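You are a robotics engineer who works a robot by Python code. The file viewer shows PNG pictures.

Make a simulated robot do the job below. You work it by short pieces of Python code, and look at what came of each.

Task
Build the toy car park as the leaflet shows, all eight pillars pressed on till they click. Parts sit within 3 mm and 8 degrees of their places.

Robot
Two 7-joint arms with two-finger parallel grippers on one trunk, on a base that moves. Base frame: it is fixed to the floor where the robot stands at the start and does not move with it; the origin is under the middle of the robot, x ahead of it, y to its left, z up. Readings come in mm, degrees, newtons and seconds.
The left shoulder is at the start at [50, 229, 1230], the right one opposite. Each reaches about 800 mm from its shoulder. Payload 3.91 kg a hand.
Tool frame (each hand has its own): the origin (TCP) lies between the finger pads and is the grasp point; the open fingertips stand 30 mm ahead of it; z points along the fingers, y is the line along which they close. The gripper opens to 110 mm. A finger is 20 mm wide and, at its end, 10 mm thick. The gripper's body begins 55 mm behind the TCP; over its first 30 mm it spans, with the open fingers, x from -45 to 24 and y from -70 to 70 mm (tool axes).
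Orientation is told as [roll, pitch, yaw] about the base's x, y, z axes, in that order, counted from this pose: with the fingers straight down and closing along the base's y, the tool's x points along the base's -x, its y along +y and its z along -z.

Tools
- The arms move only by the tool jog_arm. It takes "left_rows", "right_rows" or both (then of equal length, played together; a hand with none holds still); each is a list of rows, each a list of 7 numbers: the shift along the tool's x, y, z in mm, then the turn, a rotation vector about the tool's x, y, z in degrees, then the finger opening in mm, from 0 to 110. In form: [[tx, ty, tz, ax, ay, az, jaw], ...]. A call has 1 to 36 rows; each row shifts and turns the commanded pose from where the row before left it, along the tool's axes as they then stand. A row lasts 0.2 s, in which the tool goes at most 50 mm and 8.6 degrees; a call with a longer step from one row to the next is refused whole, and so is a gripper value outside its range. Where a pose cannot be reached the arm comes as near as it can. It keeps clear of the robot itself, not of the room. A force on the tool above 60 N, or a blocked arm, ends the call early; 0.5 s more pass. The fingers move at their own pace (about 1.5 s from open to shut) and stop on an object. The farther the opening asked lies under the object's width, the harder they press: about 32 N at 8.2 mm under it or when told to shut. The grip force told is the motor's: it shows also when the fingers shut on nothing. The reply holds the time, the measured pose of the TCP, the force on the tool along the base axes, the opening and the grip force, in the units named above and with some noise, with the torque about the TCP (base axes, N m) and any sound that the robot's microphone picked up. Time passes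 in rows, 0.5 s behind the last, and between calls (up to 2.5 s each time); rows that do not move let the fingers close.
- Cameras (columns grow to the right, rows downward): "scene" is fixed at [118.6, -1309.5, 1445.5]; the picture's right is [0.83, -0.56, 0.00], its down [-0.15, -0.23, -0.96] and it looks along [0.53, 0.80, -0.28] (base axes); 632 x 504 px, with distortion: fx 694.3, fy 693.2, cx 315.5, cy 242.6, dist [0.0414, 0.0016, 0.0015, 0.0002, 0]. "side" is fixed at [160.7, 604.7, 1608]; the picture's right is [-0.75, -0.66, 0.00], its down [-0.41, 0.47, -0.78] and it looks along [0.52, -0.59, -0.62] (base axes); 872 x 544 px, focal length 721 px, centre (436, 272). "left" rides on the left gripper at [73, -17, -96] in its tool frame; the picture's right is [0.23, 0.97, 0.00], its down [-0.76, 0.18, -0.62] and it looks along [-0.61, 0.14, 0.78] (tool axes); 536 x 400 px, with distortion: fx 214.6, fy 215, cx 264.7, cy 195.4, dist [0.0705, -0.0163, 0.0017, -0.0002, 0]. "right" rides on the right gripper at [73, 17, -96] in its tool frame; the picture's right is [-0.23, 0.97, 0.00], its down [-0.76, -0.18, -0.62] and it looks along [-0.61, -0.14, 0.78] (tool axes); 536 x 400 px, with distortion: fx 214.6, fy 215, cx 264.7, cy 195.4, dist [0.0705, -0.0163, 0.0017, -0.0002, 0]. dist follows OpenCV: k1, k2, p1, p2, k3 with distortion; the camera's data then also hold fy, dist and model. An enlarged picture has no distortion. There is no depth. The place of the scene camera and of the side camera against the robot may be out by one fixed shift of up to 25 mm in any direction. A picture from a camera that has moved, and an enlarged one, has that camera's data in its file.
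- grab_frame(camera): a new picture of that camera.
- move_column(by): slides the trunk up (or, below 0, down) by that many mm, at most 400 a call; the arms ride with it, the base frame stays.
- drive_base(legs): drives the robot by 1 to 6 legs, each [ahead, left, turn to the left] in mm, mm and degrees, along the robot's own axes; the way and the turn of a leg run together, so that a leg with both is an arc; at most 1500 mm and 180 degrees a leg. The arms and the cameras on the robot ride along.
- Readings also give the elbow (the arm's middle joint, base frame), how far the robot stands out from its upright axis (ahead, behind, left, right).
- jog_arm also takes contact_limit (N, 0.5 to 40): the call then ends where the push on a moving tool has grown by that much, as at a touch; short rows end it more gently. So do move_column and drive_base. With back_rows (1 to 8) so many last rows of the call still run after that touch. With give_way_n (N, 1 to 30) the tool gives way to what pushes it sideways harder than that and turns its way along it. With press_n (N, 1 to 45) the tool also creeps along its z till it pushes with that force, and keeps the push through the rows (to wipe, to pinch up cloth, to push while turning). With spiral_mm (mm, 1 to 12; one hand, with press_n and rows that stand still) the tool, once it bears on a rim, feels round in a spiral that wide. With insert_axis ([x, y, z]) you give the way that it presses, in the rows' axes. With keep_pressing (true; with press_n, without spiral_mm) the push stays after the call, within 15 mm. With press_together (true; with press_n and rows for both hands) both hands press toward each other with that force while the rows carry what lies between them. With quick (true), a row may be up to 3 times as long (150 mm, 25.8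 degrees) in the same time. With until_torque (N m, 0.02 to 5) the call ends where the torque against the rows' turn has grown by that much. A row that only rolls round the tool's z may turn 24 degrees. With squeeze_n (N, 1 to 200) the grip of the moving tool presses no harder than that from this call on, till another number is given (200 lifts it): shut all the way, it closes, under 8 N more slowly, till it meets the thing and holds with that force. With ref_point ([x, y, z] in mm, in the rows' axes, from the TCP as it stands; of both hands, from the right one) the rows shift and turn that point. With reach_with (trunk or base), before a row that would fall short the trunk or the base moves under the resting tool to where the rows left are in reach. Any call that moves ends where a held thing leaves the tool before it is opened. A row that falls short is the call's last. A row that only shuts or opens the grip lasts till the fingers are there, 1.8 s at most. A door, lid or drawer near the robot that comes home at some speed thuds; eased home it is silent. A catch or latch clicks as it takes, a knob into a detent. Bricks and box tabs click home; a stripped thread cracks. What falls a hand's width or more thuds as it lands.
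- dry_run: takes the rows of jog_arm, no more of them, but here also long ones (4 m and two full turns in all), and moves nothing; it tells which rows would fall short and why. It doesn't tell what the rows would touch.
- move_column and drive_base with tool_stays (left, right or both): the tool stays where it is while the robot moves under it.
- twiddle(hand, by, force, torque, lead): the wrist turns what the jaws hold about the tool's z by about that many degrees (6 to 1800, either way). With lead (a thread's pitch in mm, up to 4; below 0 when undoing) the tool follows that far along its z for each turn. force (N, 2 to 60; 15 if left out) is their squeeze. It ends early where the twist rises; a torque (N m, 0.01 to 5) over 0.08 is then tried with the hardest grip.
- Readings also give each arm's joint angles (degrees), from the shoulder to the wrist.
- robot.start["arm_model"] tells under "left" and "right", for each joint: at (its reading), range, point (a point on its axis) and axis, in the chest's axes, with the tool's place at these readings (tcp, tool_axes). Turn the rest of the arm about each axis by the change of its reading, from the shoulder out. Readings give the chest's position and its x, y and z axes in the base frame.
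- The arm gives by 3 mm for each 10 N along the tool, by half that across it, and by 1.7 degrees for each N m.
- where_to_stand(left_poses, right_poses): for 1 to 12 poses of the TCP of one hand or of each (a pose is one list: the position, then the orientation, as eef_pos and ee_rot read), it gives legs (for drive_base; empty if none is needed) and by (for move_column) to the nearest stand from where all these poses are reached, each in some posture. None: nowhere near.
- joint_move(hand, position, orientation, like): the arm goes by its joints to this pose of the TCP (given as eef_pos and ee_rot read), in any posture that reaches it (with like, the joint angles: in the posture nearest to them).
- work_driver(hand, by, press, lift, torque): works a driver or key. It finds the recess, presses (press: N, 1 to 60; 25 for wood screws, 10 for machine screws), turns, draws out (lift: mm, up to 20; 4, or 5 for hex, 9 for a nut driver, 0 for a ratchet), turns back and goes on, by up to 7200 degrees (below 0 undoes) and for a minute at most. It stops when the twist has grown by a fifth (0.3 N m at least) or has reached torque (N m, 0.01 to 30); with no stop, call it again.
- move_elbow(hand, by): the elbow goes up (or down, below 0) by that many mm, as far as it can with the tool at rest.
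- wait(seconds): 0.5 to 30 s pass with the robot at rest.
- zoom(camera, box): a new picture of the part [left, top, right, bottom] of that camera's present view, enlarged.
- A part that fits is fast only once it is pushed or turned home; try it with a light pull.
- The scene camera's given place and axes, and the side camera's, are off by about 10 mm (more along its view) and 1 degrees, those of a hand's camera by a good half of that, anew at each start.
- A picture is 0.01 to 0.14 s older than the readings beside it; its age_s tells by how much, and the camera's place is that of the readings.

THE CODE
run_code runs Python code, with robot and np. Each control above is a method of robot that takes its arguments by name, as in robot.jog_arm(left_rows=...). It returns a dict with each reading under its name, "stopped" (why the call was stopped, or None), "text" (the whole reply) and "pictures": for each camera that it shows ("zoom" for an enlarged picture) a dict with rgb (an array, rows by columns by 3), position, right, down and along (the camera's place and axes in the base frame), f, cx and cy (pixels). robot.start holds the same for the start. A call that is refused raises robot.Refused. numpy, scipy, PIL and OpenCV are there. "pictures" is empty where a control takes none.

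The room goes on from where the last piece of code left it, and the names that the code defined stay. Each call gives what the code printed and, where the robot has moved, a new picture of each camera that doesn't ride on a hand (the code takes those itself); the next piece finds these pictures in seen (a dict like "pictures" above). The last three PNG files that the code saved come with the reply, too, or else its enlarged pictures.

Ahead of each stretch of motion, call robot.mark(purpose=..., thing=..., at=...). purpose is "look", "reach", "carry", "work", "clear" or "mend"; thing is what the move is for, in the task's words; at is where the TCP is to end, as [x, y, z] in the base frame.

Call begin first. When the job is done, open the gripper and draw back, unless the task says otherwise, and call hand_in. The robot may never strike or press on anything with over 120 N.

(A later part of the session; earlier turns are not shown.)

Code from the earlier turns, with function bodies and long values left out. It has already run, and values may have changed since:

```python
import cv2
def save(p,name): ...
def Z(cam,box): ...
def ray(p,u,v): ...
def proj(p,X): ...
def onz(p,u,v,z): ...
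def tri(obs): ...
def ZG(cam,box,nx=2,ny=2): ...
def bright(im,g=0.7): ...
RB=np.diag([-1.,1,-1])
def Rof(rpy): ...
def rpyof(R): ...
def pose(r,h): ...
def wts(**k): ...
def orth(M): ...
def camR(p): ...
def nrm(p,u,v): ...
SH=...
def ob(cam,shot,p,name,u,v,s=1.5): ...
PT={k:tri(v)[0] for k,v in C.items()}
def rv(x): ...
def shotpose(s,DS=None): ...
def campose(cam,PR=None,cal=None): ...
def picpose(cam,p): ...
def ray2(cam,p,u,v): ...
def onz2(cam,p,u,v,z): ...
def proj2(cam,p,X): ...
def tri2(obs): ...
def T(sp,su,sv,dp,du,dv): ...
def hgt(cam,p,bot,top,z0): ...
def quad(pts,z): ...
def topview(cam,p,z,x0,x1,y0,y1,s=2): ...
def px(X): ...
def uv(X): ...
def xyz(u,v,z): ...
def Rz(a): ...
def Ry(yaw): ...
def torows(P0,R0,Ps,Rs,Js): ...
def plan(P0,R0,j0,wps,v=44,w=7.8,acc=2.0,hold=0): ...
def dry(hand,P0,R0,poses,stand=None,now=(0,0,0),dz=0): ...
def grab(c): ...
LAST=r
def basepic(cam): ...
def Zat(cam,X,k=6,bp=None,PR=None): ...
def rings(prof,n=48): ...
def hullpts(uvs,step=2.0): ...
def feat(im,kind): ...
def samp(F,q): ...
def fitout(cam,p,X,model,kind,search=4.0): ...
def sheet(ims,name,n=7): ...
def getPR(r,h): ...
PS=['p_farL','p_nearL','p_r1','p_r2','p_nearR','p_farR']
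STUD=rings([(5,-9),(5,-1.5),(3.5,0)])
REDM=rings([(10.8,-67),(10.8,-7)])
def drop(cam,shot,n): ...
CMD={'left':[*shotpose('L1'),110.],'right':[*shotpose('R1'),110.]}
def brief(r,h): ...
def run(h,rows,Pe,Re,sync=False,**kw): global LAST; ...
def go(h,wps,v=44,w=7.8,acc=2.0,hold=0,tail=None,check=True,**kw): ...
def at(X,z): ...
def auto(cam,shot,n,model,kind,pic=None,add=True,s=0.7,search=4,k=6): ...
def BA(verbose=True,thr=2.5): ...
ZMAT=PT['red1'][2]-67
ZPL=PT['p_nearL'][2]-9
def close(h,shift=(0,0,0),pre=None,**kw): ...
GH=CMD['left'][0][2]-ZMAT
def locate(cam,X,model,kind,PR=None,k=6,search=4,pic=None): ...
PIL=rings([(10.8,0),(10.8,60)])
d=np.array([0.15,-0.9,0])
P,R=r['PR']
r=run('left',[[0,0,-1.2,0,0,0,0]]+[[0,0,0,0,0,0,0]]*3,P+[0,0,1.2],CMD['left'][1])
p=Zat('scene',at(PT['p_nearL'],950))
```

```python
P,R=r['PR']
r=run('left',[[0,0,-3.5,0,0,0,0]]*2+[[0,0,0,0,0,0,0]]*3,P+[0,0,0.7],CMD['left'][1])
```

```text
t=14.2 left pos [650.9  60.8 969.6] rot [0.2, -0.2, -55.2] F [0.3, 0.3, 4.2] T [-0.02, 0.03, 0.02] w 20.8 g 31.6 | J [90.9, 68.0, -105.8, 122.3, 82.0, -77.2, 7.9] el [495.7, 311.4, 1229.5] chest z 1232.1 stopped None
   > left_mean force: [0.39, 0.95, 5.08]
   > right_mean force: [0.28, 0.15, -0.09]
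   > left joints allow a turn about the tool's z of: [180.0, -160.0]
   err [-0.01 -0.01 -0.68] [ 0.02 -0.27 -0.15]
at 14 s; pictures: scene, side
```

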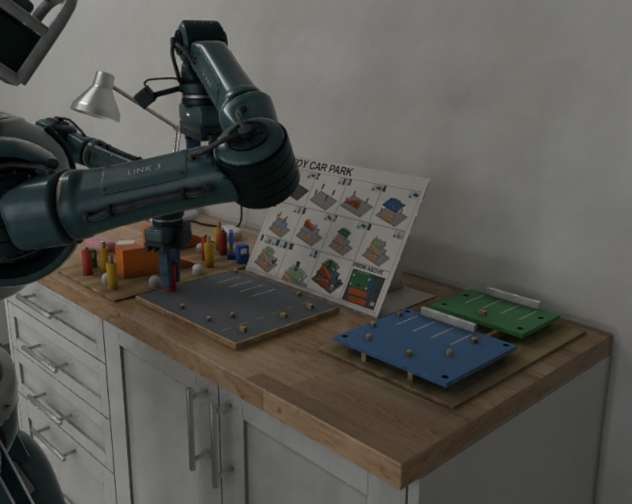

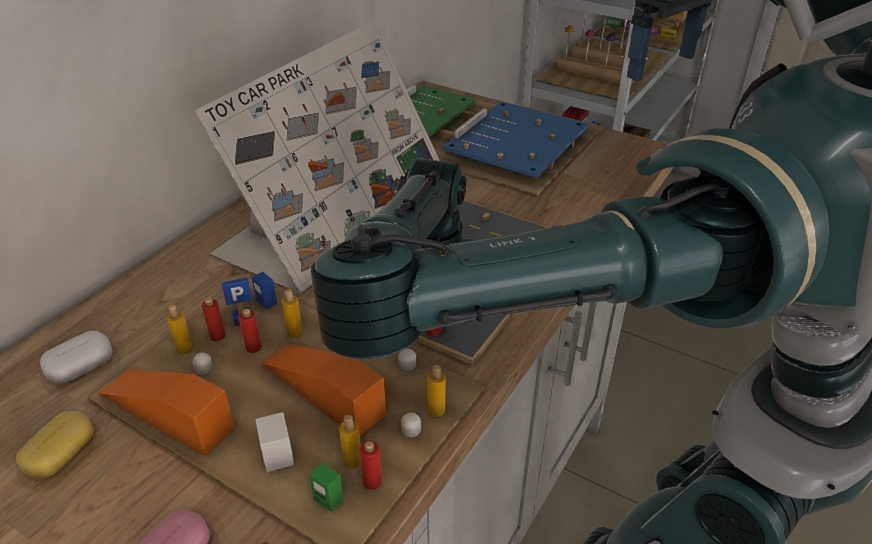

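```python
P,R=r['PR']
r=run('left',[[0,0,-3.5,0,0,0,0]]+[[0,0,0,0,0,0,0]]*3,P+[0,0,1.3],CMD['left'][1])
```

```text
t=15.1 left pos [650.7  60.8 969.6] rot [0.1, -0.1, -55.0] F [1.3, -1.2, -2.6] T [-0.06, -0.03, 0.04] w 20.8 g 31.7 | J [90.9, 68.1, -105.7, 122.5, 82.0, -77.2, 8.0] el [503.6, 312.6, 1227.7] chest z 1232.1 stopped None
   > left_mean force: [1.65, -1.33, -2.88]
   > right_mean force: [0.3, 0.15, -0.18]
   > left joints allow a turn about the tool's z of: [180.0, -160.0]
   err [-0.22  0.03 -1.3 ] [ 0.   -0.18 -0.03]
at 15 s; pictures: scene, side
```

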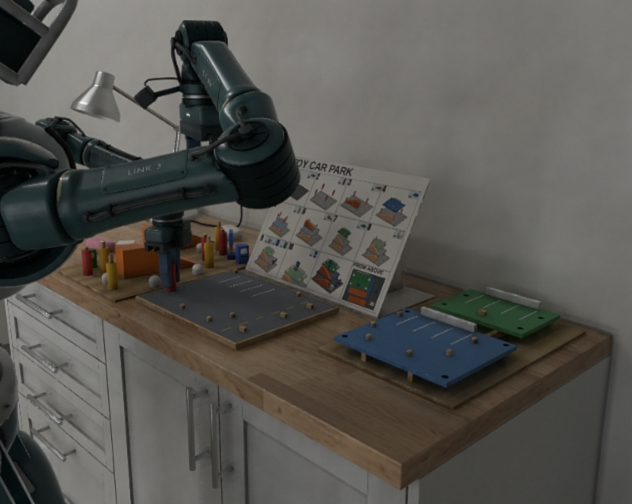

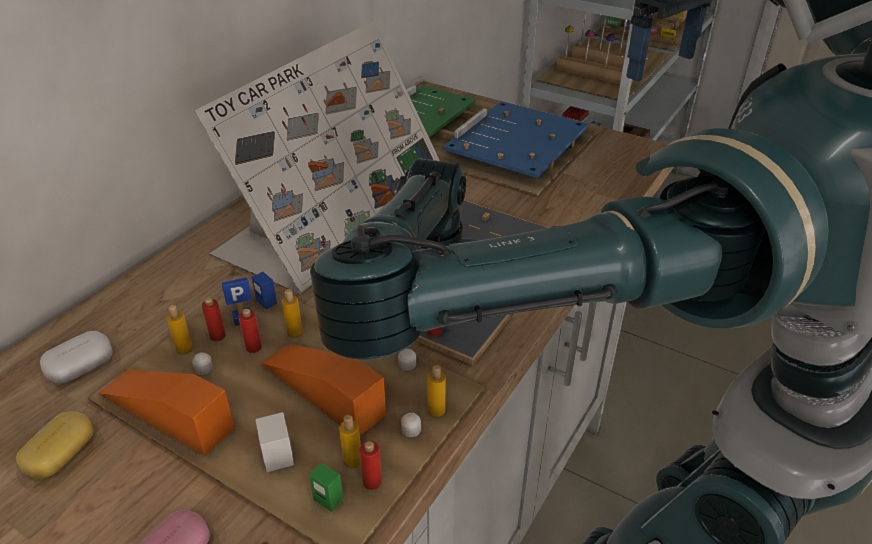

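```python
def resync(h,r,kz=2.3,kl=5.0):
    F=np.array(r.get(h+'_mean force') or r[h+'_contact_force']); P,R=r['PR']
    CMD[h]=[P-F/[kl,kl,kz],CMD[h][1],CMD[h][2]]
def release(h,jaw,thing):
    P,R,j=CMD[h]; robot.mark(purpose='clear',thing=thing,at=P.tolist())
    return run(h,[[0,0,0,0,0,0,jaw]],P,R)
def reach(h,G,yaw,jaw,thing,zs=1045,zs2=None,bl=45,**k):
    P=CMD[h][0]; robot.mark(purpose='reach',thing=thing,at=list(map(float,G)))
    R=Ry(yaw) if np.isscalar(yaw) else yaw; zs2=zs2 or zs
    return go(h,[(at(P,zs+bl*.45),CMD[h][1],CMD[h][2],bl),(at(G,zs2+bl*.45),R,jaw,bl),(G,None,None)],**k)
nshot=[3]
def shot(h,r):
    nshot[0]+=1; n=h[0].upper()+str(nshot[0]); SH[n]=(h,*r['PR'],r[h+'_width']); return n
resync('left',r); GH=46.
release('left',42,'red pillar')
G=at(PT['red2'],ZMAT+GH)
r=reach('left',G,22,42,'red pillar',zs=1035)
s=shot('left',r); P,R=shotpose(s)
X,im,_,q=locate('left',at(PT['red2'],ZMAT),PIL,'red',(P,R),k=3); print(X,PT['red2'],q,'tool',R.T@(X-P))
ims=[im,auto('left',s,'red2',REDM,'red',k=3,s=1.5)]
sheet([cv2.resize(i,(400,400)) for i in ims]+[cv2.resize(bright(Z('left',[130,20,400,220])['rgb']),(400,400))],'z1.png',3)
```

```text
t=16.5 left pos [650.9  61.  971.6] rot [0.1, -0.1, -55.0] F [0.2, 0.7, 0.1] T [0.02, 0.02, 0.01] w 41.9 g 0.1 | J [91.0, 68.0, -105.6, 122.3, 82.2, -77.4, 8.0] el [500.2, 313.1, 1230.7] chest z 1232.2 stopped None
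   > left_mean force: [0.11, -0.09, -0.45]
   > right_mean force: [-0.02, 0.12, 0.44]
   > left joints allow a turn about the tool's z of: [180.0, -160.0]
   err [ 0.76 -0.21  0.63] [-0.01 -0.15 -0.05]
16 rows
t=20.2 left pos [540.9 290.8 961.2] rot [0.3, -0.2, 21.5] F [-0.1, 0.8, 0.2] T [0.0, -0.02, 0.01] w 41.9 g 0.0 | J [99.0, 116.1, -112.5, 122.7, 78.4, -80.2, 37.9] el [251.8, 355.2, 1205.5] chest z 1232.6 stopped None
   > left joints allow a turn about the tool's z of: [210.0, -130.0]
   err [0.59 0.25 0.39] [ 0.34 -0.04 -0.46]
[541.3 291.2 914.9] [540.7 290.6 982. ] (-0.01, 0.48) tool [-0.   0.1 46.4]
left L4 red2 [0.1 0.5] -0.0 0.46
at 20 s; pictures: scene, side, z1.png
```

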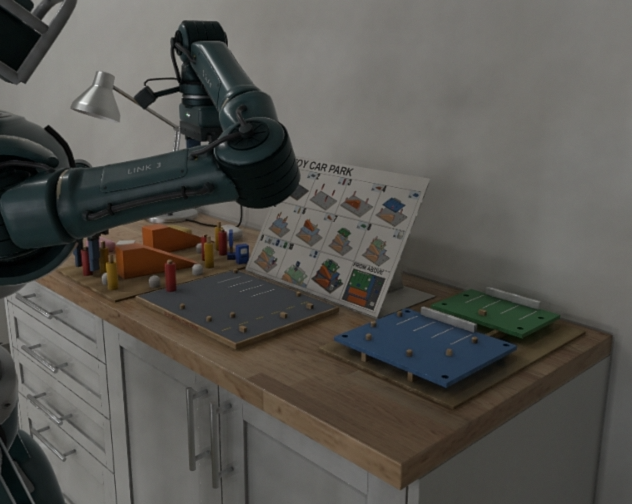

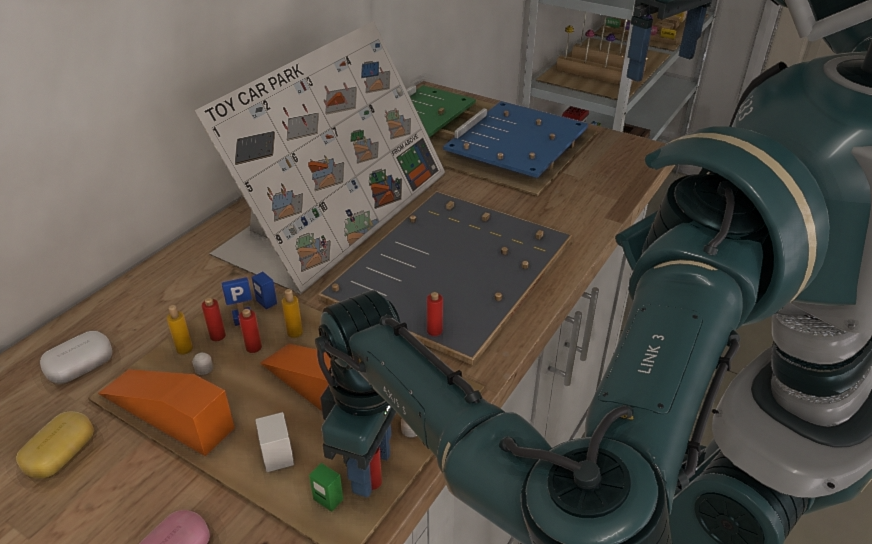

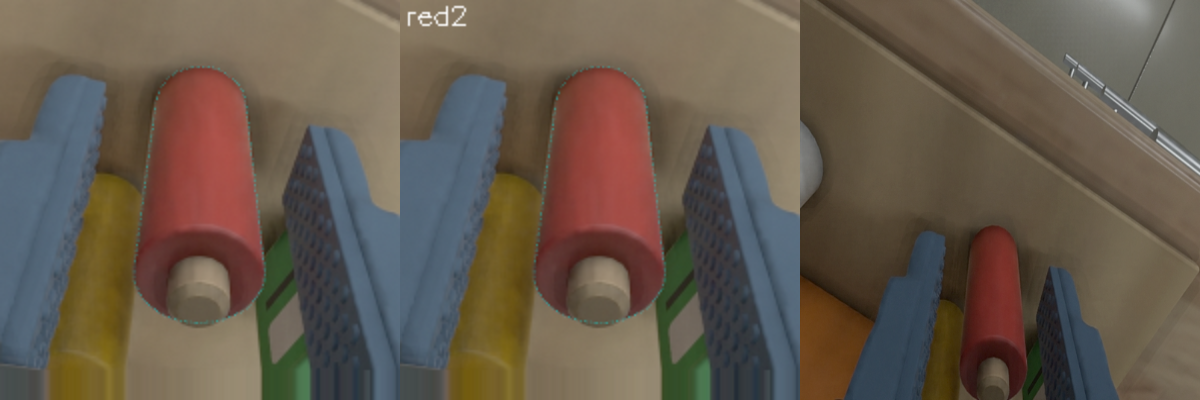

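```python
def carry(h,H,yaw,thing,end,zs=1085,bl=40,zs2=None,bl2=None,**k):
    P=CMD[h][0]; robot.mark(purpose='carry',thing=thing,at=list(map(float,end)))
    R=Ry(yaw) if np.isscalar(yaw) else yaw; j=CMD[h][2]
    return go(h,[(at(P,zs),CMD[h][1],j,bl),(at(H,zs2 or zs),R,j,bl2 or bl),(H,None,None)],**k)
def measure_pillar(r,name,kind,GH):
    s=shot('left',r); P,R=shotpose(s)
    Bh,im1,oh,q=locate('left',P+R@[0,0,GH],PIL@(R@RB.T).T,kind,(P,R),k=3)
    Sh,im2,(p,c),q2=locate('left',PT[name],STUD,'wood',(P,R)); ob('left',s,p,name,*c,0.7)
    Bs,im3,os_,q3=locate('scene',Bh,PIL,kind)
    print('base',Bh,q,'in tool',R.T@(Bh-P),'stud',Sh,q2,'map',PT[name],'scene base',Bs,q3)
    d=(Sh-Bh)*[1,1,0]; print('d hand',d,'d map',(PT[name]-Bh)[:2])
    sheet([cv2.resize(i,(400,400)) for i in (im1,im2,im3)],'z1.png',3); return d
r=close('left')
S=PT['p_nearR']
r=carry('left',at(S,S[2]+38+GH),-5,'red pillar',at(S,ZPL+GH))
d=measure_pillar(r,'p_nearR','red',GH)
```

```text
t=20.9 left pos [540.9 290.7 961.4] rot [0.3, -0.2, 21.5] F [0.2, -0.4, -0.7] T [0.02, 0.01, 0.02] w 20.9 g 31.8 | J [99.0, 116.2, -112.5, 122.7, 78.4, -80.2, 37.9] el [251.8, 355.2, 1205.5] chest z 1232.6 stopped None
   > left_mean force: [0.25, 0.05, -0.25]
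   > right_mean force: [0.1, -0.03, 0.13]
   > left joints allow a turn about the tool's z of: [210.0, -130.0]
   err [0.54 0.15 0.55] [ 0.34 -0.04 -0.46]
17 rows
t=24.7 left pos [ 687.1 -150.5 1015.7] rot [0.1, -0.1, -5.0] F [0.2, -0.7, -0.5] T [-0.03, 0.02, 0.01] w 20.7 g 32.1 | J [92.7, 28.0, -98.0, 102.4, 90.8, -83.0, 77.0] el [625.5, 140.8, 1244.1] chest z 1233.4 stopped None
   > left joints allow a turn about the tool's z of: [240.0, -90.0]
   err [-1.15 -1.09 -1.3 ] [ 0.07 -0.1  -0.04]
base [ 687.1 -150.2  969.1] (-0.7, 1.04) in tool [ 0.7  0.5 46. ] stud [ 688.1 -149.6  932.4] (0.06, 0.37) map [ 688.8 -149.8  932.4] scene base [ 689.  -149.4  969.1] (0.19, 0.55)
d hand [ 1.   0.7 -0. ] d map [1.7 0.5]
at 25 s; pictures: scene, side, z1.png
```

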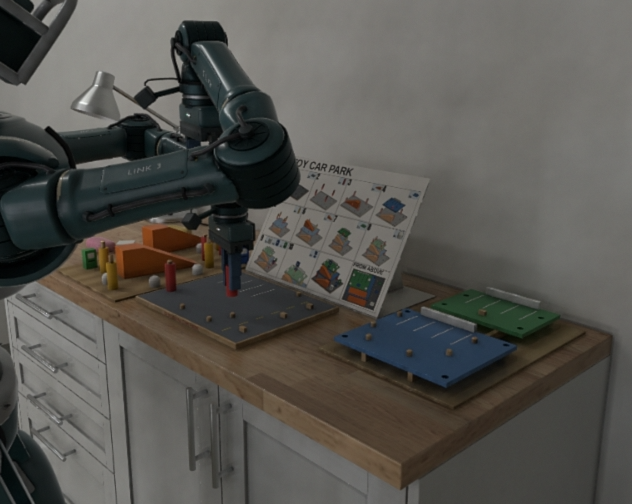

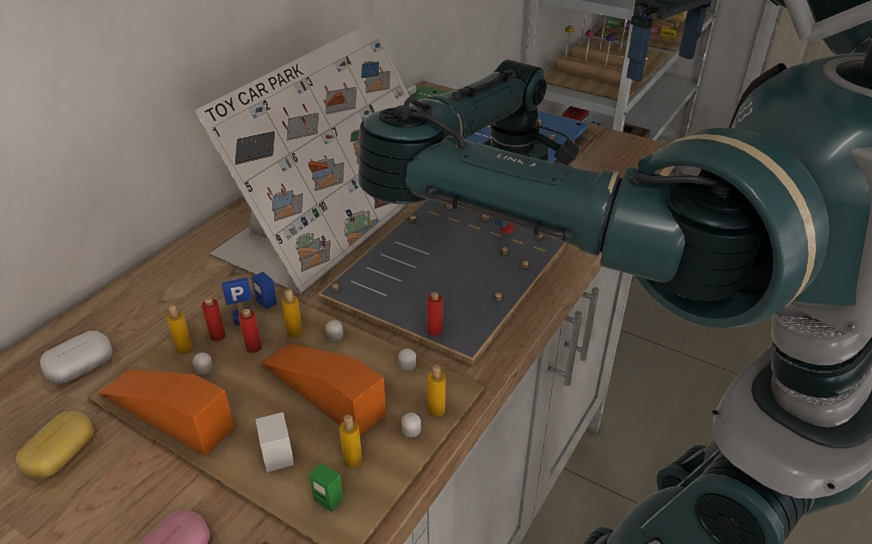

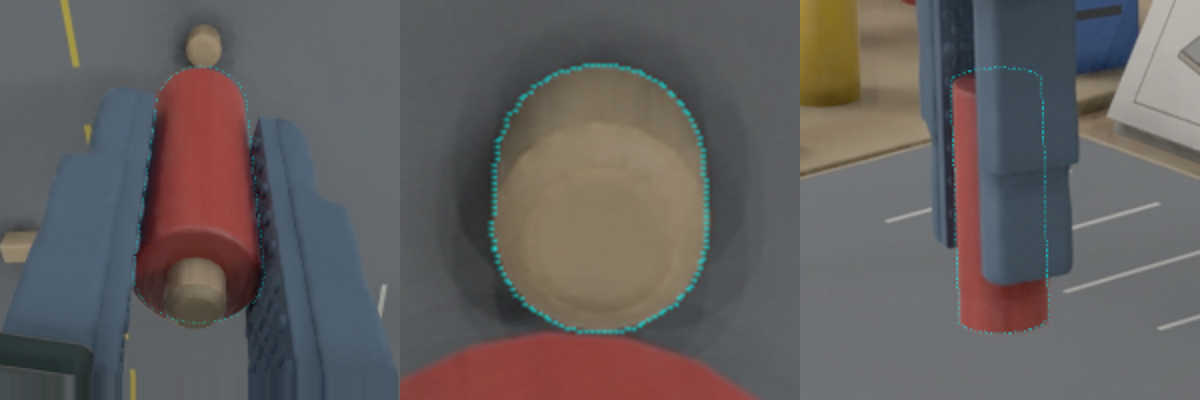

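```python
def lower(h,d,zend,lim=6,v=5,dR=None):
    P,R,j=CMD[h]; Q=P+d; R2=R if dR is None else dR@R
    return go(h,[(at(Q,P[2]-min(15,(P[2]-zend)/3)),R2,j,4),(at(Q,zend),None,j)],v=v,acc=2,check=False,contact_limit=lim)
def press(h,n,thing,rows=6,**k):
    P,R,j=CMD[h]; robot.mark(purpose='work',thing=thing,at=P.tolist())
    return run(h,[[0,0,0,0,0,0,j]]*rows,P,R,press_n=n,**k)
def pull(h,r,want=2.5,kz=2.3):
    P,R,j=CMD[h]; dz=(r[h+'_contact_force'][2]+want)/kz
    return run(h,[[0,0,-dz*f,0,0,0,j] for f in (.45,.4,.15)]+[[0,0,0,0,0,0,j]]*3,r['PR'][0],R)
def seat(d,z0,thing,kz=2.3):
    r=lower('left',d,z0+GH-0.5); gap=r['PR'][0][2]-GH-z0; print('gap',gap)
    if gap>4: print('NOT IN'); return r,False
    r=press('left',25,thing); z1=r['PR'][0][2]
    if 'snap' not in r['text'] and 'click' not in r['text']: print('NO CLICK'); return r,False
    r=pull('left',r,kz=kz); print('rise',r['PR'][0][2]-z1); resync('left',r,kz); return r,True
r,ok=seat(np.array([0.5,0.8,0]),ZPL,'red pillar')
```

```text
12 rows
t=27.7 left pos [ 688.7 -148.6  969.6] rot [0.0, -0.1, -4.9] F [0.5, 0.5, -2.3] T [-0.04, -0.03, 0.01] w 20.7 g 32.1 | J [87.8, 27.7, -100.4, 101.2, 85.7, -79.2, 77.0] el [628.9, 138.1, 1216.5] chest z 1233.3 stopped stopped in row 12 (left hand): the force on the tool changed by as much as was asked; the commanded pose now lies on the row's line, as far along as the tool got
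   > left joints allow a turn about the tool's z of: [240.0, -90.0]
   > heard: snap
   > stopped in row 12 (left hand): the force on the tool changed by as much as was asked; the commanded pose now lies on the row's line, as far along as the tool got
gap -0.025437394943082836
t=29.1 left pos [ 688.6 -148.6  969.6] rot [0.0, -0.3, -5.1] F [-3.0, 5.0, 25.1] T [0.14, 0.16, -0.02] w 20.7 g 32.1 | J [87.5, 27.5, -100.2, 100.8, 85.5, -79.3, 76.7] el [631.1, 140.5, 1214.6] chest z 1231.3 stopped None
   > left_mean force: [-1.91, 3.97, 19.64]
   > right_mean force: [-0.01, -0.03, -0.08]
   > left joints allow a turn about the tool's z of: [240.0, -90.0]
   err [-0.21  0.75 -0.03] [-0.04 -0.16 -0.1 ]
NO CLICK
at 29 s; pictures: scene, side
```

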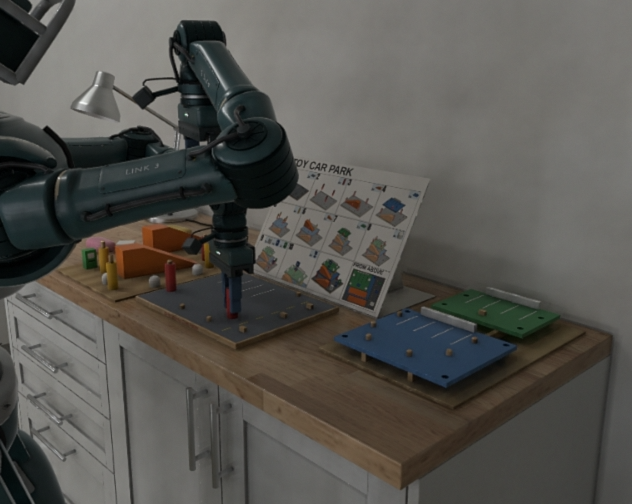

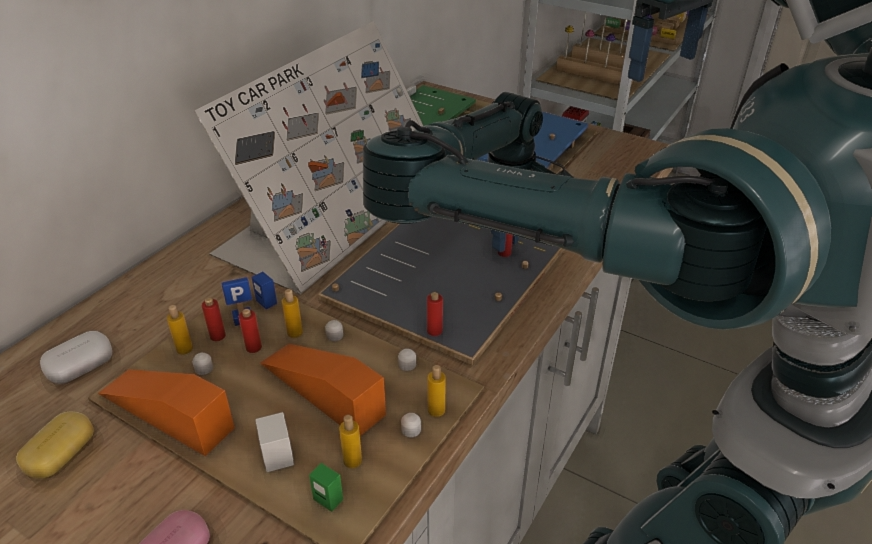

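```python
z1=r['PR'][0][2]
r=pull('left',r); print('rise',r['PR'][0][2]-z1); resync('left',r)
```

```text
t=30.4 left pos [ 688.8 -148.6  969.6] rot [0.0, -0.2, -5.1] F [-2.2, 2.1, 2.1] T [-0.08, -0.06, -0.01] w 20.7 g 32.4 | J [87.5, 27.7, -100.1, 101.1, 85.5, -79.4, 76.9] el [625.7, 139.5, 1216.5] chest z 1233.0 stopped None
   > left_mean force: [-2.3, 1.54, 1.43]
   > right_mean force: [-0.3, 0.03, 0.03]
   > left joints allow a turn about the tool's z of: [240.0, -90.0]
   err [ 0.16 -0.02  0.03] [-0.03 -0.05 -0.11]
rise 0.025400799104090765
at 30 s; pictures: scene, side
```

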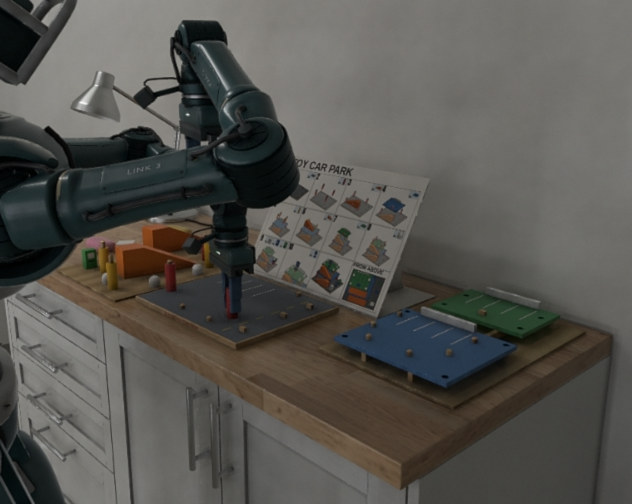

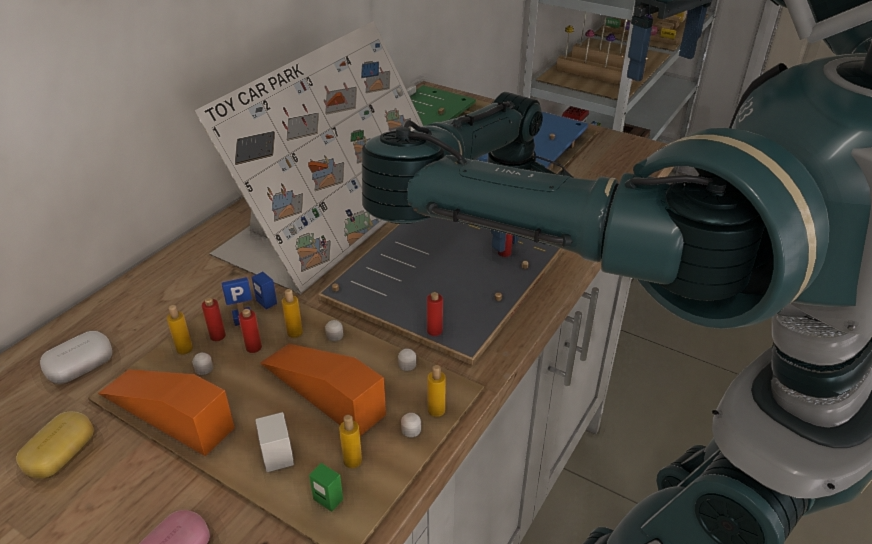

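```python
def kzof(h,r):
    c=np.array(r['chest position']); A=np.array(r['chest axes']); sh=c+50*A[0]+(229 if h=='left' else -229)*A[1]
    d=np.linalg.norm((np.array(r[h+'_eef_pos'])-sh)[:2])/1000; return 1/(0.3+1.2*d*d)
P,R,j=CMD['left']
r=run('left',[[0,0,-2.1,0,0,0,0]]+[[0,0,0,0,0,0,0]]*3,r['PR'][0],R); resync('left',r,2.0)
assert r['left_mean force'][2]<-1.2
release('left',42,'red pillar')
G=at(PT['red3'],ZMAT+GH)
r=reach('left',G,30,42,'red pillar',zs=1035)
def pregrip(r,name,kind,model):
    s=shot('left',r); P,R=shotpose(s)
    X,im,_,q=locate('left',at(PT[name],ZMAT),PIL,kind,(P,R),k=3); e=R.T@(X-P); print(X,PT[name],q,'tool',e)
    ims=[auto('left',s,name,model,kind,k=3,s=1.5)]
    sheet([cv2.resize(i,(400,400)) for i in ims]+[cv2.resize(bright(Z('left',[130,20,400,220])['rgb']),(400,400))],'z1.png',2); return e
e=pregrip(r,'red3','red',REDM)
```

```text
t=31.3 left pos [ 688.9 -148.6  969.9] rot [0.0, -0.2, -5.1] F [-0.1, -0.6, -5.1] T [-0.03, -0.06, 0.02] w 20.7 g 31.6 | J [87.5, 27.8, -100.0, 101.2, 85.5, -79.5, 76.9] el [625.7, 139.5, 1216.5] chest z 1231.4 stopped None
   > left_mean force: [-0.59, -0.21, -5.08]
   > right_mean force: [-0.19, -0.16, -0.22]
   > left joints allow a turn about the tool's z of: [240.0, -90.0]
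   err [ 0.07 -0.66  0.38] [-0.04 -0.04 -0.07]
t=32.6 left pos [ 688.8 -148.5  970.1] rot [0.0, -0.3, -5.0] F [-0.6, 0.7, 0.6] T [0.0, -0.04, -0.03] w 41.7 g 0.0 | J [87.5, 27.7, -100.0, 101.2, 85.4, -79.5, 77.0] el [625.7, 139.5, 1216.5] chest z 1231.4 stopped None
   > left_mean force: [-0.36, 0.04, -0.5]
   > right_mean force: [0.04, -0.36, -0.36]
   > left joints allow a turn about the tool's z of: [240.0, -90.0]
   err [-0.19  0.04 -2.33] [-0.04 -0.13 -0.  ]
15 rows
t=35.9 left pos [821.3 244.4 962.4] rot [0.2, -0.2, 29.7] F [-1.3, 0.1, -0.9] T [-0.04, 0.02, 0.0] w 41.7 g 0.1 | J [85.4, 61.1, -98.5, 66.2, 92.7, -77.7, 42.7] el [528.3, 289.7, 1215.0] chest z 1229.8 stopped None
   > left joints allow a turn about the tool's z of: [210.0, -130.0]
   err [ 1.61 -1.73  0.01] [ 0.29 -0.1  -0.26]
[819.9 245.5 914.9] [819.5 246.  982. ] (-0.13, 0.51) tool [ 0.6  1.4 46. ]
left L6 red3 [-0.5 -0. ] -0.08 0.65
at 36 s; pictures: scene, side, z1.png
```

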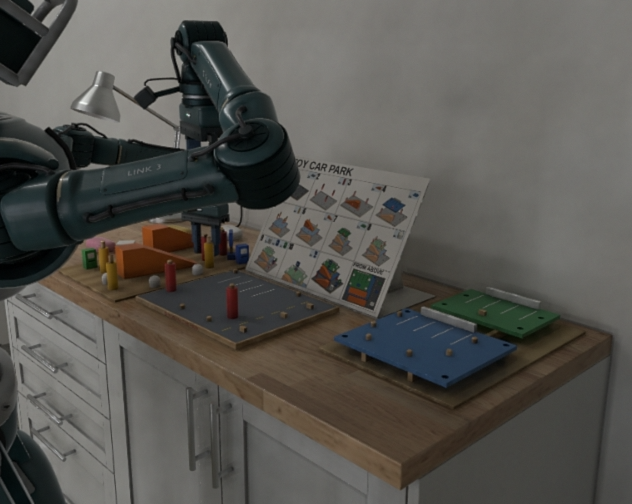

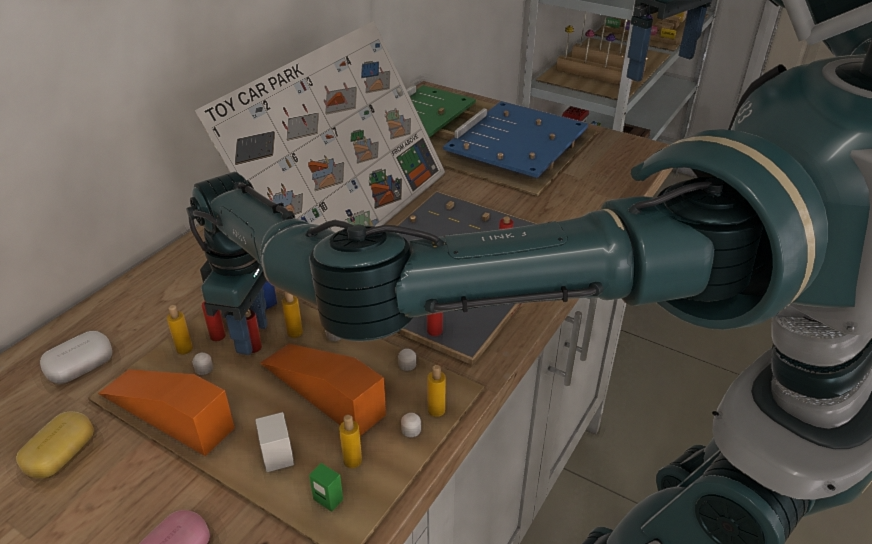

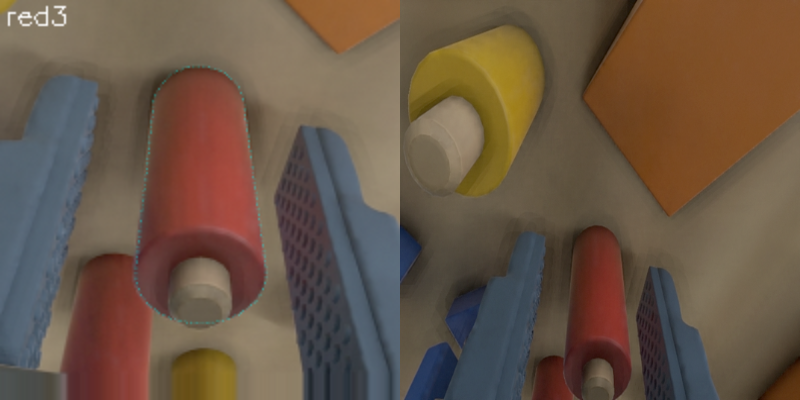

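```python
def seat(d,z0,thing):
    r=lower('left',d,z0+GH-0.5); gap=r['PR'][0][2]-GH-z0; print('gap',gap); heard='heard' in r['text']
    if gap>4: print('NOT IN'); return r,False
    r=press('left',14,thing,rows=4); z1=r['PR'][0][2]
    if not(heard or 'heard' in r['text']): print('NO CLICK'); return r,False
    kz=kzof('left',r); r=pull('left',r,kz=kz); print('rise',r['PR'][0][2]-z1); resync('left',r,kz*1.5)
    return r,r['left_mean force'][2]<-1.2
r=close('left',(e[0],e[1],0),32)
S=PT['p_farR']
r=carry('left',at(S,S[2]+38+GH),5,'red pillar',at(S,ZPL+GH))
d=measure_pillar(r,'p_farR','red',GH)
```

```text
t=36.8 left pos [819.7 245.6 960.7] rot [0.2, -0.2, 29.7] F [-0.4, 0.8, 0.9] T [0.0, -0.02, -0.02] w 20.7 g 31.5 | J [85.4, 61.5, -98.4, 66.6, 92.6, -77.6, 42.7] el [528.3, 290.5, 1214.9] chest z 1229.8 stopped None
   > left joints allow a turn about the tool's z of: [210.0, -130.0]
   err [ 1.1  -1.49 -0.11] [ 0.34 -0.13 -0.24]
15 rows
t=40.2 left pos [ 858.8 -120.5 1014.4] rot [0.1, -0.1, 4.9] F [0.2, -0.2, 0.4] T [-0.04, -0.01, 0.02] w 20.7 g 32.2 | J [89.3, 16.9, -94.7, 55.4, 92.0, -85.7, 51.3] el [638.0, 82.9, 1228.3] chest z 1233.4 stopped None
   > left joints allow a turn about the tool's z of: [220.0, -120.0]
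   err [-0.41 -1.9  -1.44] [ 0.16 -0.1  -0.11]
base [ 859.  -120.1  968.9] (-0.83, 1.11) in tool [ 0.7  0.5 46. ] stud [ 859.8 -118.5  932.4] (0.04, 0.37) map [ 860.1 -118.8  932.4] scene base [ 861.8 -117.   968.9] (0.19, 0.78)
d hand [ 0.8  1.6 -0. ] d map [1.1 1.4]
at 40 s; pictures: scene, side, z1.png
```

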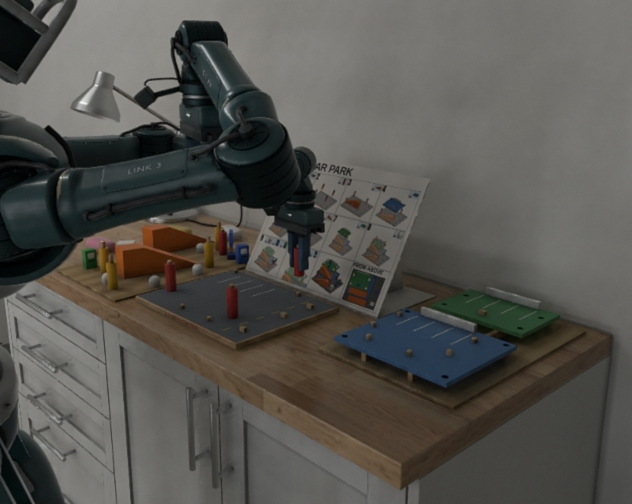

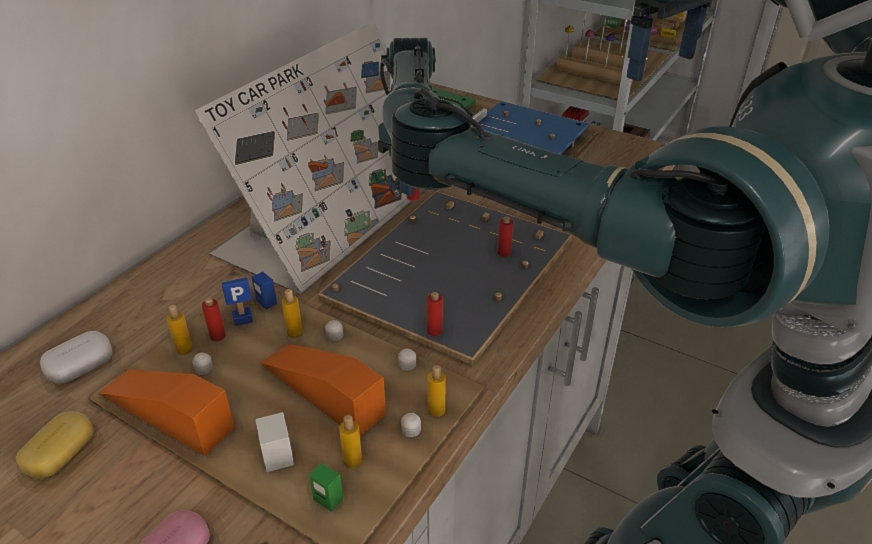

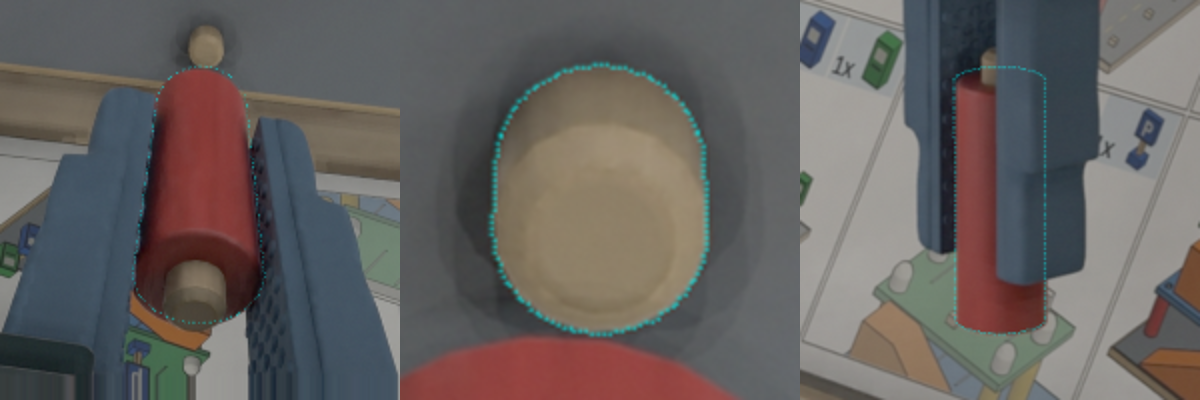

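```python
r,ok=seat(np.array([0.3,1.8,0]),ZPL,'red pillar'); print(ok)
```

```text
12 rows
t=42.9 left pos [ 860.  -117.9  969.5] rot [0.1, -0.2, 4.9] F [-0.6, -0.4, 2.2] T [-0.03, -0.03, -0.02] w 20.7 g 31.8 | J [84.7, 16.3, -95.1, 53.6, 89.6, -81.7, 50.4] el [638.0, 80.8, 1205.4] chest z 1233.4 stopped None
   > left joints allow a turn about the tool's z of: [220.0, -120.0]
   err [-0.78 -1.14  0.95] [ 0.12 -0.22 -0.13]
gap 0.445155247910634
t=43.9 left pos [ 859.8 -116.9  968.7] rot [0.1, -0.3, 4.9] F [-3.7, 0.4, 15.8] T [-0.01, 0.08, 0.01] w 20.7 g 31.6 | J [84.4, 16.2, -94.9, 53.3, 89.4, -81.6, 50.2] el [637.0, 79.4, 1199.5] chest z 1233.4 stopped None
   > left_mean force: [-1.99, 0.54, 10.22]
   > right_mean force: [-0.13, 0.05, -0.28]
   > left joints allow a turn about the tool's z of: [220.0, -120.0]
   > heard: snap
   err [-0.34 -0.87  0.03] [ 0.06 -0.24 -0.11]
t=45.2 left pos [ 860.  -118.2  972.1] rot [0.1, -0.7, 5.0] F [-1.0, 1.6, -5.9] T [-0.01, -0.37, 0.04] w 20.7 g 31.6 | J [84.8, 16.9, -94.7, 54.7, 88.9, -81.7, 51.1] el [638.0, 82.4, 1200.9] chest z 1234.4 stopped None
   > left_mean force: [-1.3, 0.59, -6.08]
   > right_mean force: [0.21, 0.23, 0.02]
   > left joints allow a turn about the tool's z of: [220.0, -120.0]
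   err [ 0.42 -0.32  2.94] [ 0.21 -0.68 -0.01]
rise 2.944686080517158
True
at 45 s; pictures: scene, side
```

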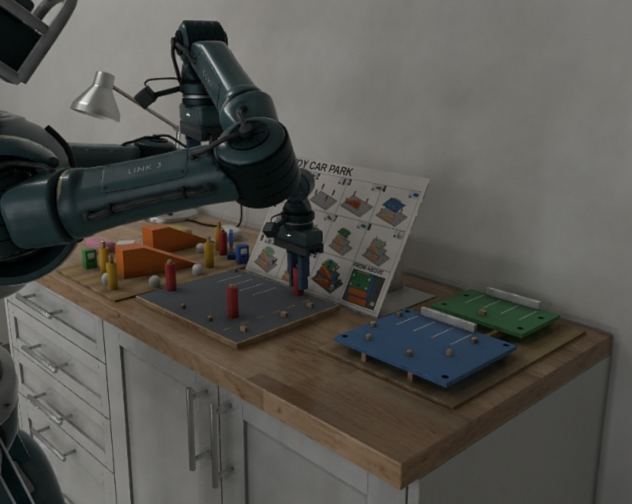

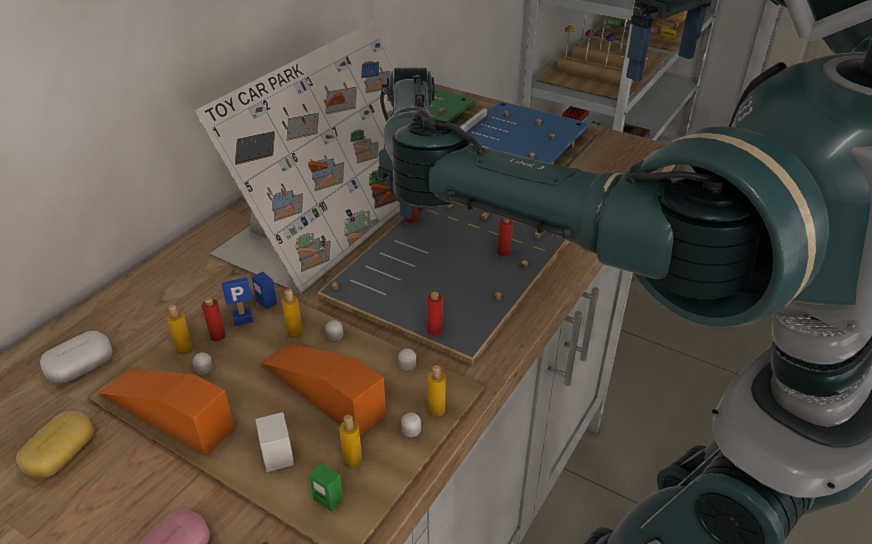

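```python
P,R,j=CMD['left']; robot.mark(purpose='work',thing='red pillar',at=[860,-118,969.3])
r=run('left',[[0,0,3,0,0,0,0],[0,0,2.2,0,0,0,0],[0,0,0,0,0,0,0],[0,0,0,0,0,0,0]],r['PR'][0]-[0,0,3],R); resync('left',r,2.3)
r=release('left',42,'red pillar'); CMD['left'][0]=r['PR'][0]
def kzof(h,r): return 2.3
G=at(PT['red4'],ZMAT+GH)
r=reach('left',G,72,42,'red pillar',zs=1038)
e=pregrip(r,'red4','red',REDM)
```

```text
t=46.1 left pos [ 860.2 -118.8  970.2] rot [0.0, -0.1, 4.9] F [0.7, 2.4, -0.2] T [-0.02, -0.03, -0.01] w 20.7 g 31.9 | J [84.4, 16.2, -94.6, 53.4, 89.1, -81.9, 50.3] el [638.8, 80.0, 1201.7] chest z 1234.5 stopped None
   > left_mean force: [0.81, 2.24, -0.25]
   > right_mean force: [0.24, 0.23, -0.11]
   > left joints allow a turn about the tool's z of: [220.0, -120.0]
   err [-0.17 -0.19  1.  ] [ 0.04 -0.09 -0.09]
t=46.9 left pos [ 860.3 -117.6  969.2] rot [0.0, -0.1, 4.9] F [-0.7, 0.9, 0.3] T [-0.01, -0.01, 0.01] w 41.7 g 0.1 | J [84.3, 16.4, -94.6, 53.8, 89.0, -81.8, 50.5] el [638.8, 80.0, 1201.7] chest z 1234.4 stopped None
   > left_mean force: [0.45, 0.82, 0.29]
   > right_mean force: [0.05, 0.08, -0.05]
   > left joints allow a turn about the tool's z of: [220.0, -120.0]
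   err [ 0.07  0.99 -1.26] [ 0.07 -0.16 -0.05]
15 rows
t=50.3 left pos [874.6 266.4 962.4] rot [-0.1, -0.1, 71.9] F [0.5, 0.2, 0.9] T [0.02, 0.0, 0.01] w 41.7 g 0.1 | J [79.2, 46.4, -87.0, 35.6, 89.7, -81.0, 68.9] el [579.2, 230.2, 1197.3] chest z 1240.2 stopped None
   > left joints allow a turn about the tool's z of: [240.0, -100.0]
   err [-0.88  0.17  1.16] [-0.02 -0.11 -0.14]
[874.9 265.7 914.9] [875.6 265.7 982. ] (0.08, 0.65) tool [ 0.1 -0.1 47.2]
left L8 red4 [ 0.5 -0.1] 0.03 0.51
at 50 s; pictures: scene, side, z1.png
```

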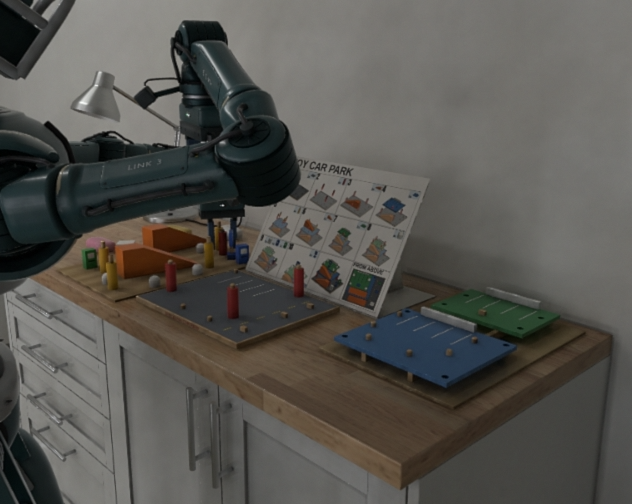

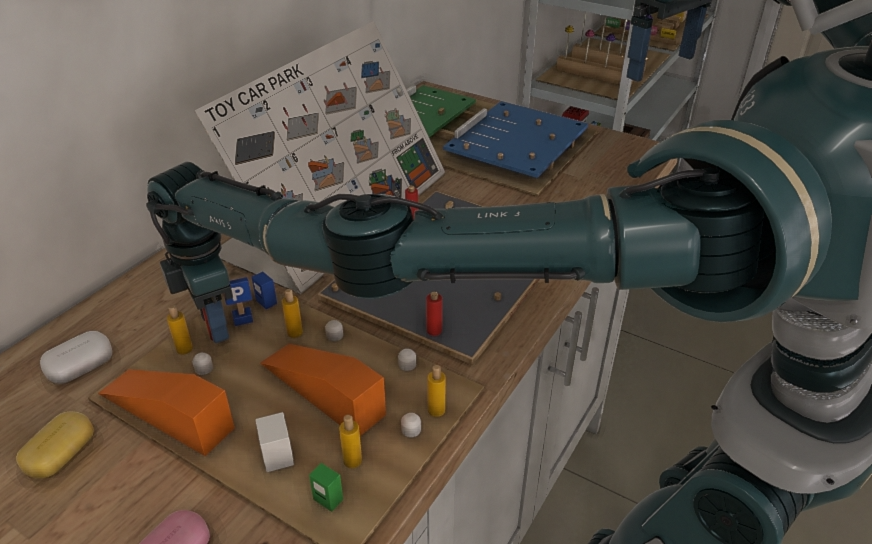

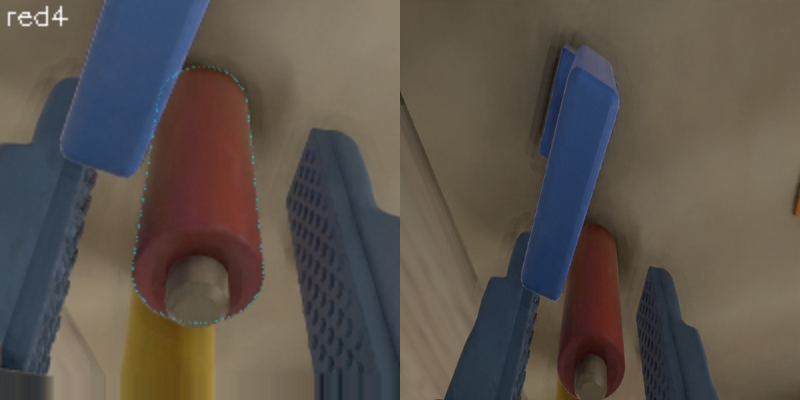

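```python
sd=BA()
ZMAT=np.mean([PT[k][2] for k in ('red1','red2','red3','red4')])-67; ZPL=np.mean([PT[k][2] for k in PS])-9; print(ZMAT,ZPL)
RP=getPR(LAST,'right'); ims=[]
for n in ['p_r1','p_r2','p_farL']:
    o=[]
    for cam in ('scene','right','side'):
        X,im,(p,c),q=locate(cam,PT[n],STUD,'wood',RP if cam=='right' else None); ims.append(im); print(n,cam,X-PT[n],q)
sheet(ims,'z1.png',9)
```

```text
rms 0.37
scene [  1.12  26.9  -17.57   0.41   0.16  -0.2 ] +- [1.54 1.46 1.49 0.05 0.06 0.04]
side [-4.34 11.56  5.18  0.14 -0.08 -0.23] +- [0.85 0.85 0.91 0.04 0.06 0.04]
left [-4.7   3.21  4.03 -0.21  0.12  0.42] +- [0.32 0.28 0.62 0.1  0.09 0.08]
right [-0.84 -2.2  -4.37 -0.23 -0.11 -0.01] +- [0.44 0.38 0.72 0.1  0.09 0.09]
fing [ 9.69  0.93 30.  ] +- [0.12 0.2  0.4 ]
last shot L8 [ 0.26  0.03  0.06 -0.    0.    0.  ]
914.9248384681059 923.3388378917139
p_r1 scene [ 0.9 -0.1  0. ] (-0.1, 0.16)
p_r1 right [-0.1 -0.1  0. ] (-0.05, 0.19)
p_r1 side [ 0.9 -0.3  0. ] (-0.03, 0.12)
p_r2 scene [ 1.4 -0.   0. ] (-0.07, 0.13)
p_r2 right [0.3 0.1 0. ] (-0.02, 0.15)
p_r2 side [ 2.1 -1.6  0. ] (0.18, 1.35)
p_farL scene [-0.1  0.2  0. ] (-0.26, 0.21)
p_farL right [-0.6  0.7  0. ] (-0.03, 0.1)
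p_farL side [0.2 0.5 0. ] (-0.05, 0.22)
at 50 s; pictures: z1.png
```

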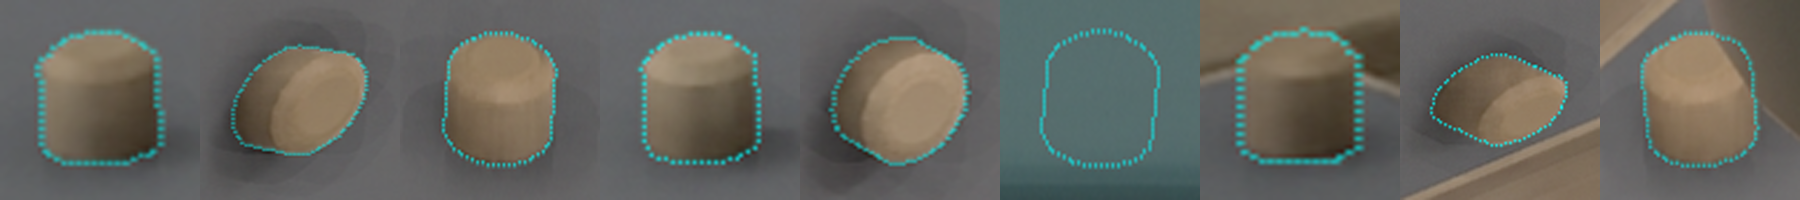

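```python
def measure_pillar(r,S,kind,GH,off=(0,0)):
    P,R=r['PR']
    Bh,im1,oh,q=locate('left',P+R@[0,0,GH],PIL@(R@RB.T).T,kind,(P,R),k=3)
    Sh,im2,(p,c),q2=locate('left',S,STUD,'wood',(P,R))
    Bs,im3,os_,q3=locate('scene',Bh,PIL,kind)
    print('base',Bh,q,'in tool',R.T@(Bh-P),'stud',Sh,q2,'map',S,'scene base',Bs,q3)
    d=(Sh-(Bh+P+R@[off[0],off[1],GH])/2)*[1,1,0]; print('d',d)
    sheet([cv2.resize(i,(400,400)) for i in (im1,im2,im3)],'z1.png',3); return d
GH=47.2
r=close('left')
S=PT['p_farL']+[0.1,0.4,0]
r=carry('left',at(S,S[2]+38+GH),25,'red pillar',at(S,ZPL+GH),zs=1088)
d=measure_pillar(r,S,'red',GH)
```

```text
t=51.1 left pos [874.6 266.4 962.9] rot [-0.1, -0.1, 71.9] F [-0.8, -0.4, -0.6] T [-0.03, 0.04, -0.03] w 20.6 g 32.0 | J [79.3, 46.4, -87.0, 35.8, 89.6, -81.1, 69.0] el [579.2, 230.2, 1197.3] chest z 1240.2 stopped None
   > left_mean force: [0.28, 0.27, -0.05]
   > right_mean force: [0.18, -0.5, 0.12]
   > left joints allow a turn about the tool's z of: [240.0, -100.0]
   err [-0.91  0.14  1.67] [-0.01 -0.12 -0.14]
13 rows
t=54.2 left pos [ 820.3   91.5 1017.6] rot [0.4, -0.2, 24.8] F [0.4, 0.2, 0.5] T [-0.02, -0.01, 0.01] w 20.6 g 31.5 | J [85.6, 51.3, -87.4, 79.6, 87.1, -88.9, 61.1] el [569.0, 250.9, 1218.6] chest z 1230.4 stopped None
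   > left joints allow a turn about the tool's z of: [230.0, -110.0]
   err [-1.5  -1.04 -0.36] [ 0.4  -0.01 -0.18]
base [819.6  92.2 970. ] (-0.5, 1.14) in tool [ 0.6  0.6 47.2] stud [821.2  92.6 932.4] (0.05, 0.31) map [821.8  92.6 932.4] scene base [822.   95.2 970. ] (0.42, 0.78)
d [ 1.2  0.5 -0. ]
at 54 s; pictures: scene, side, z1.png
```

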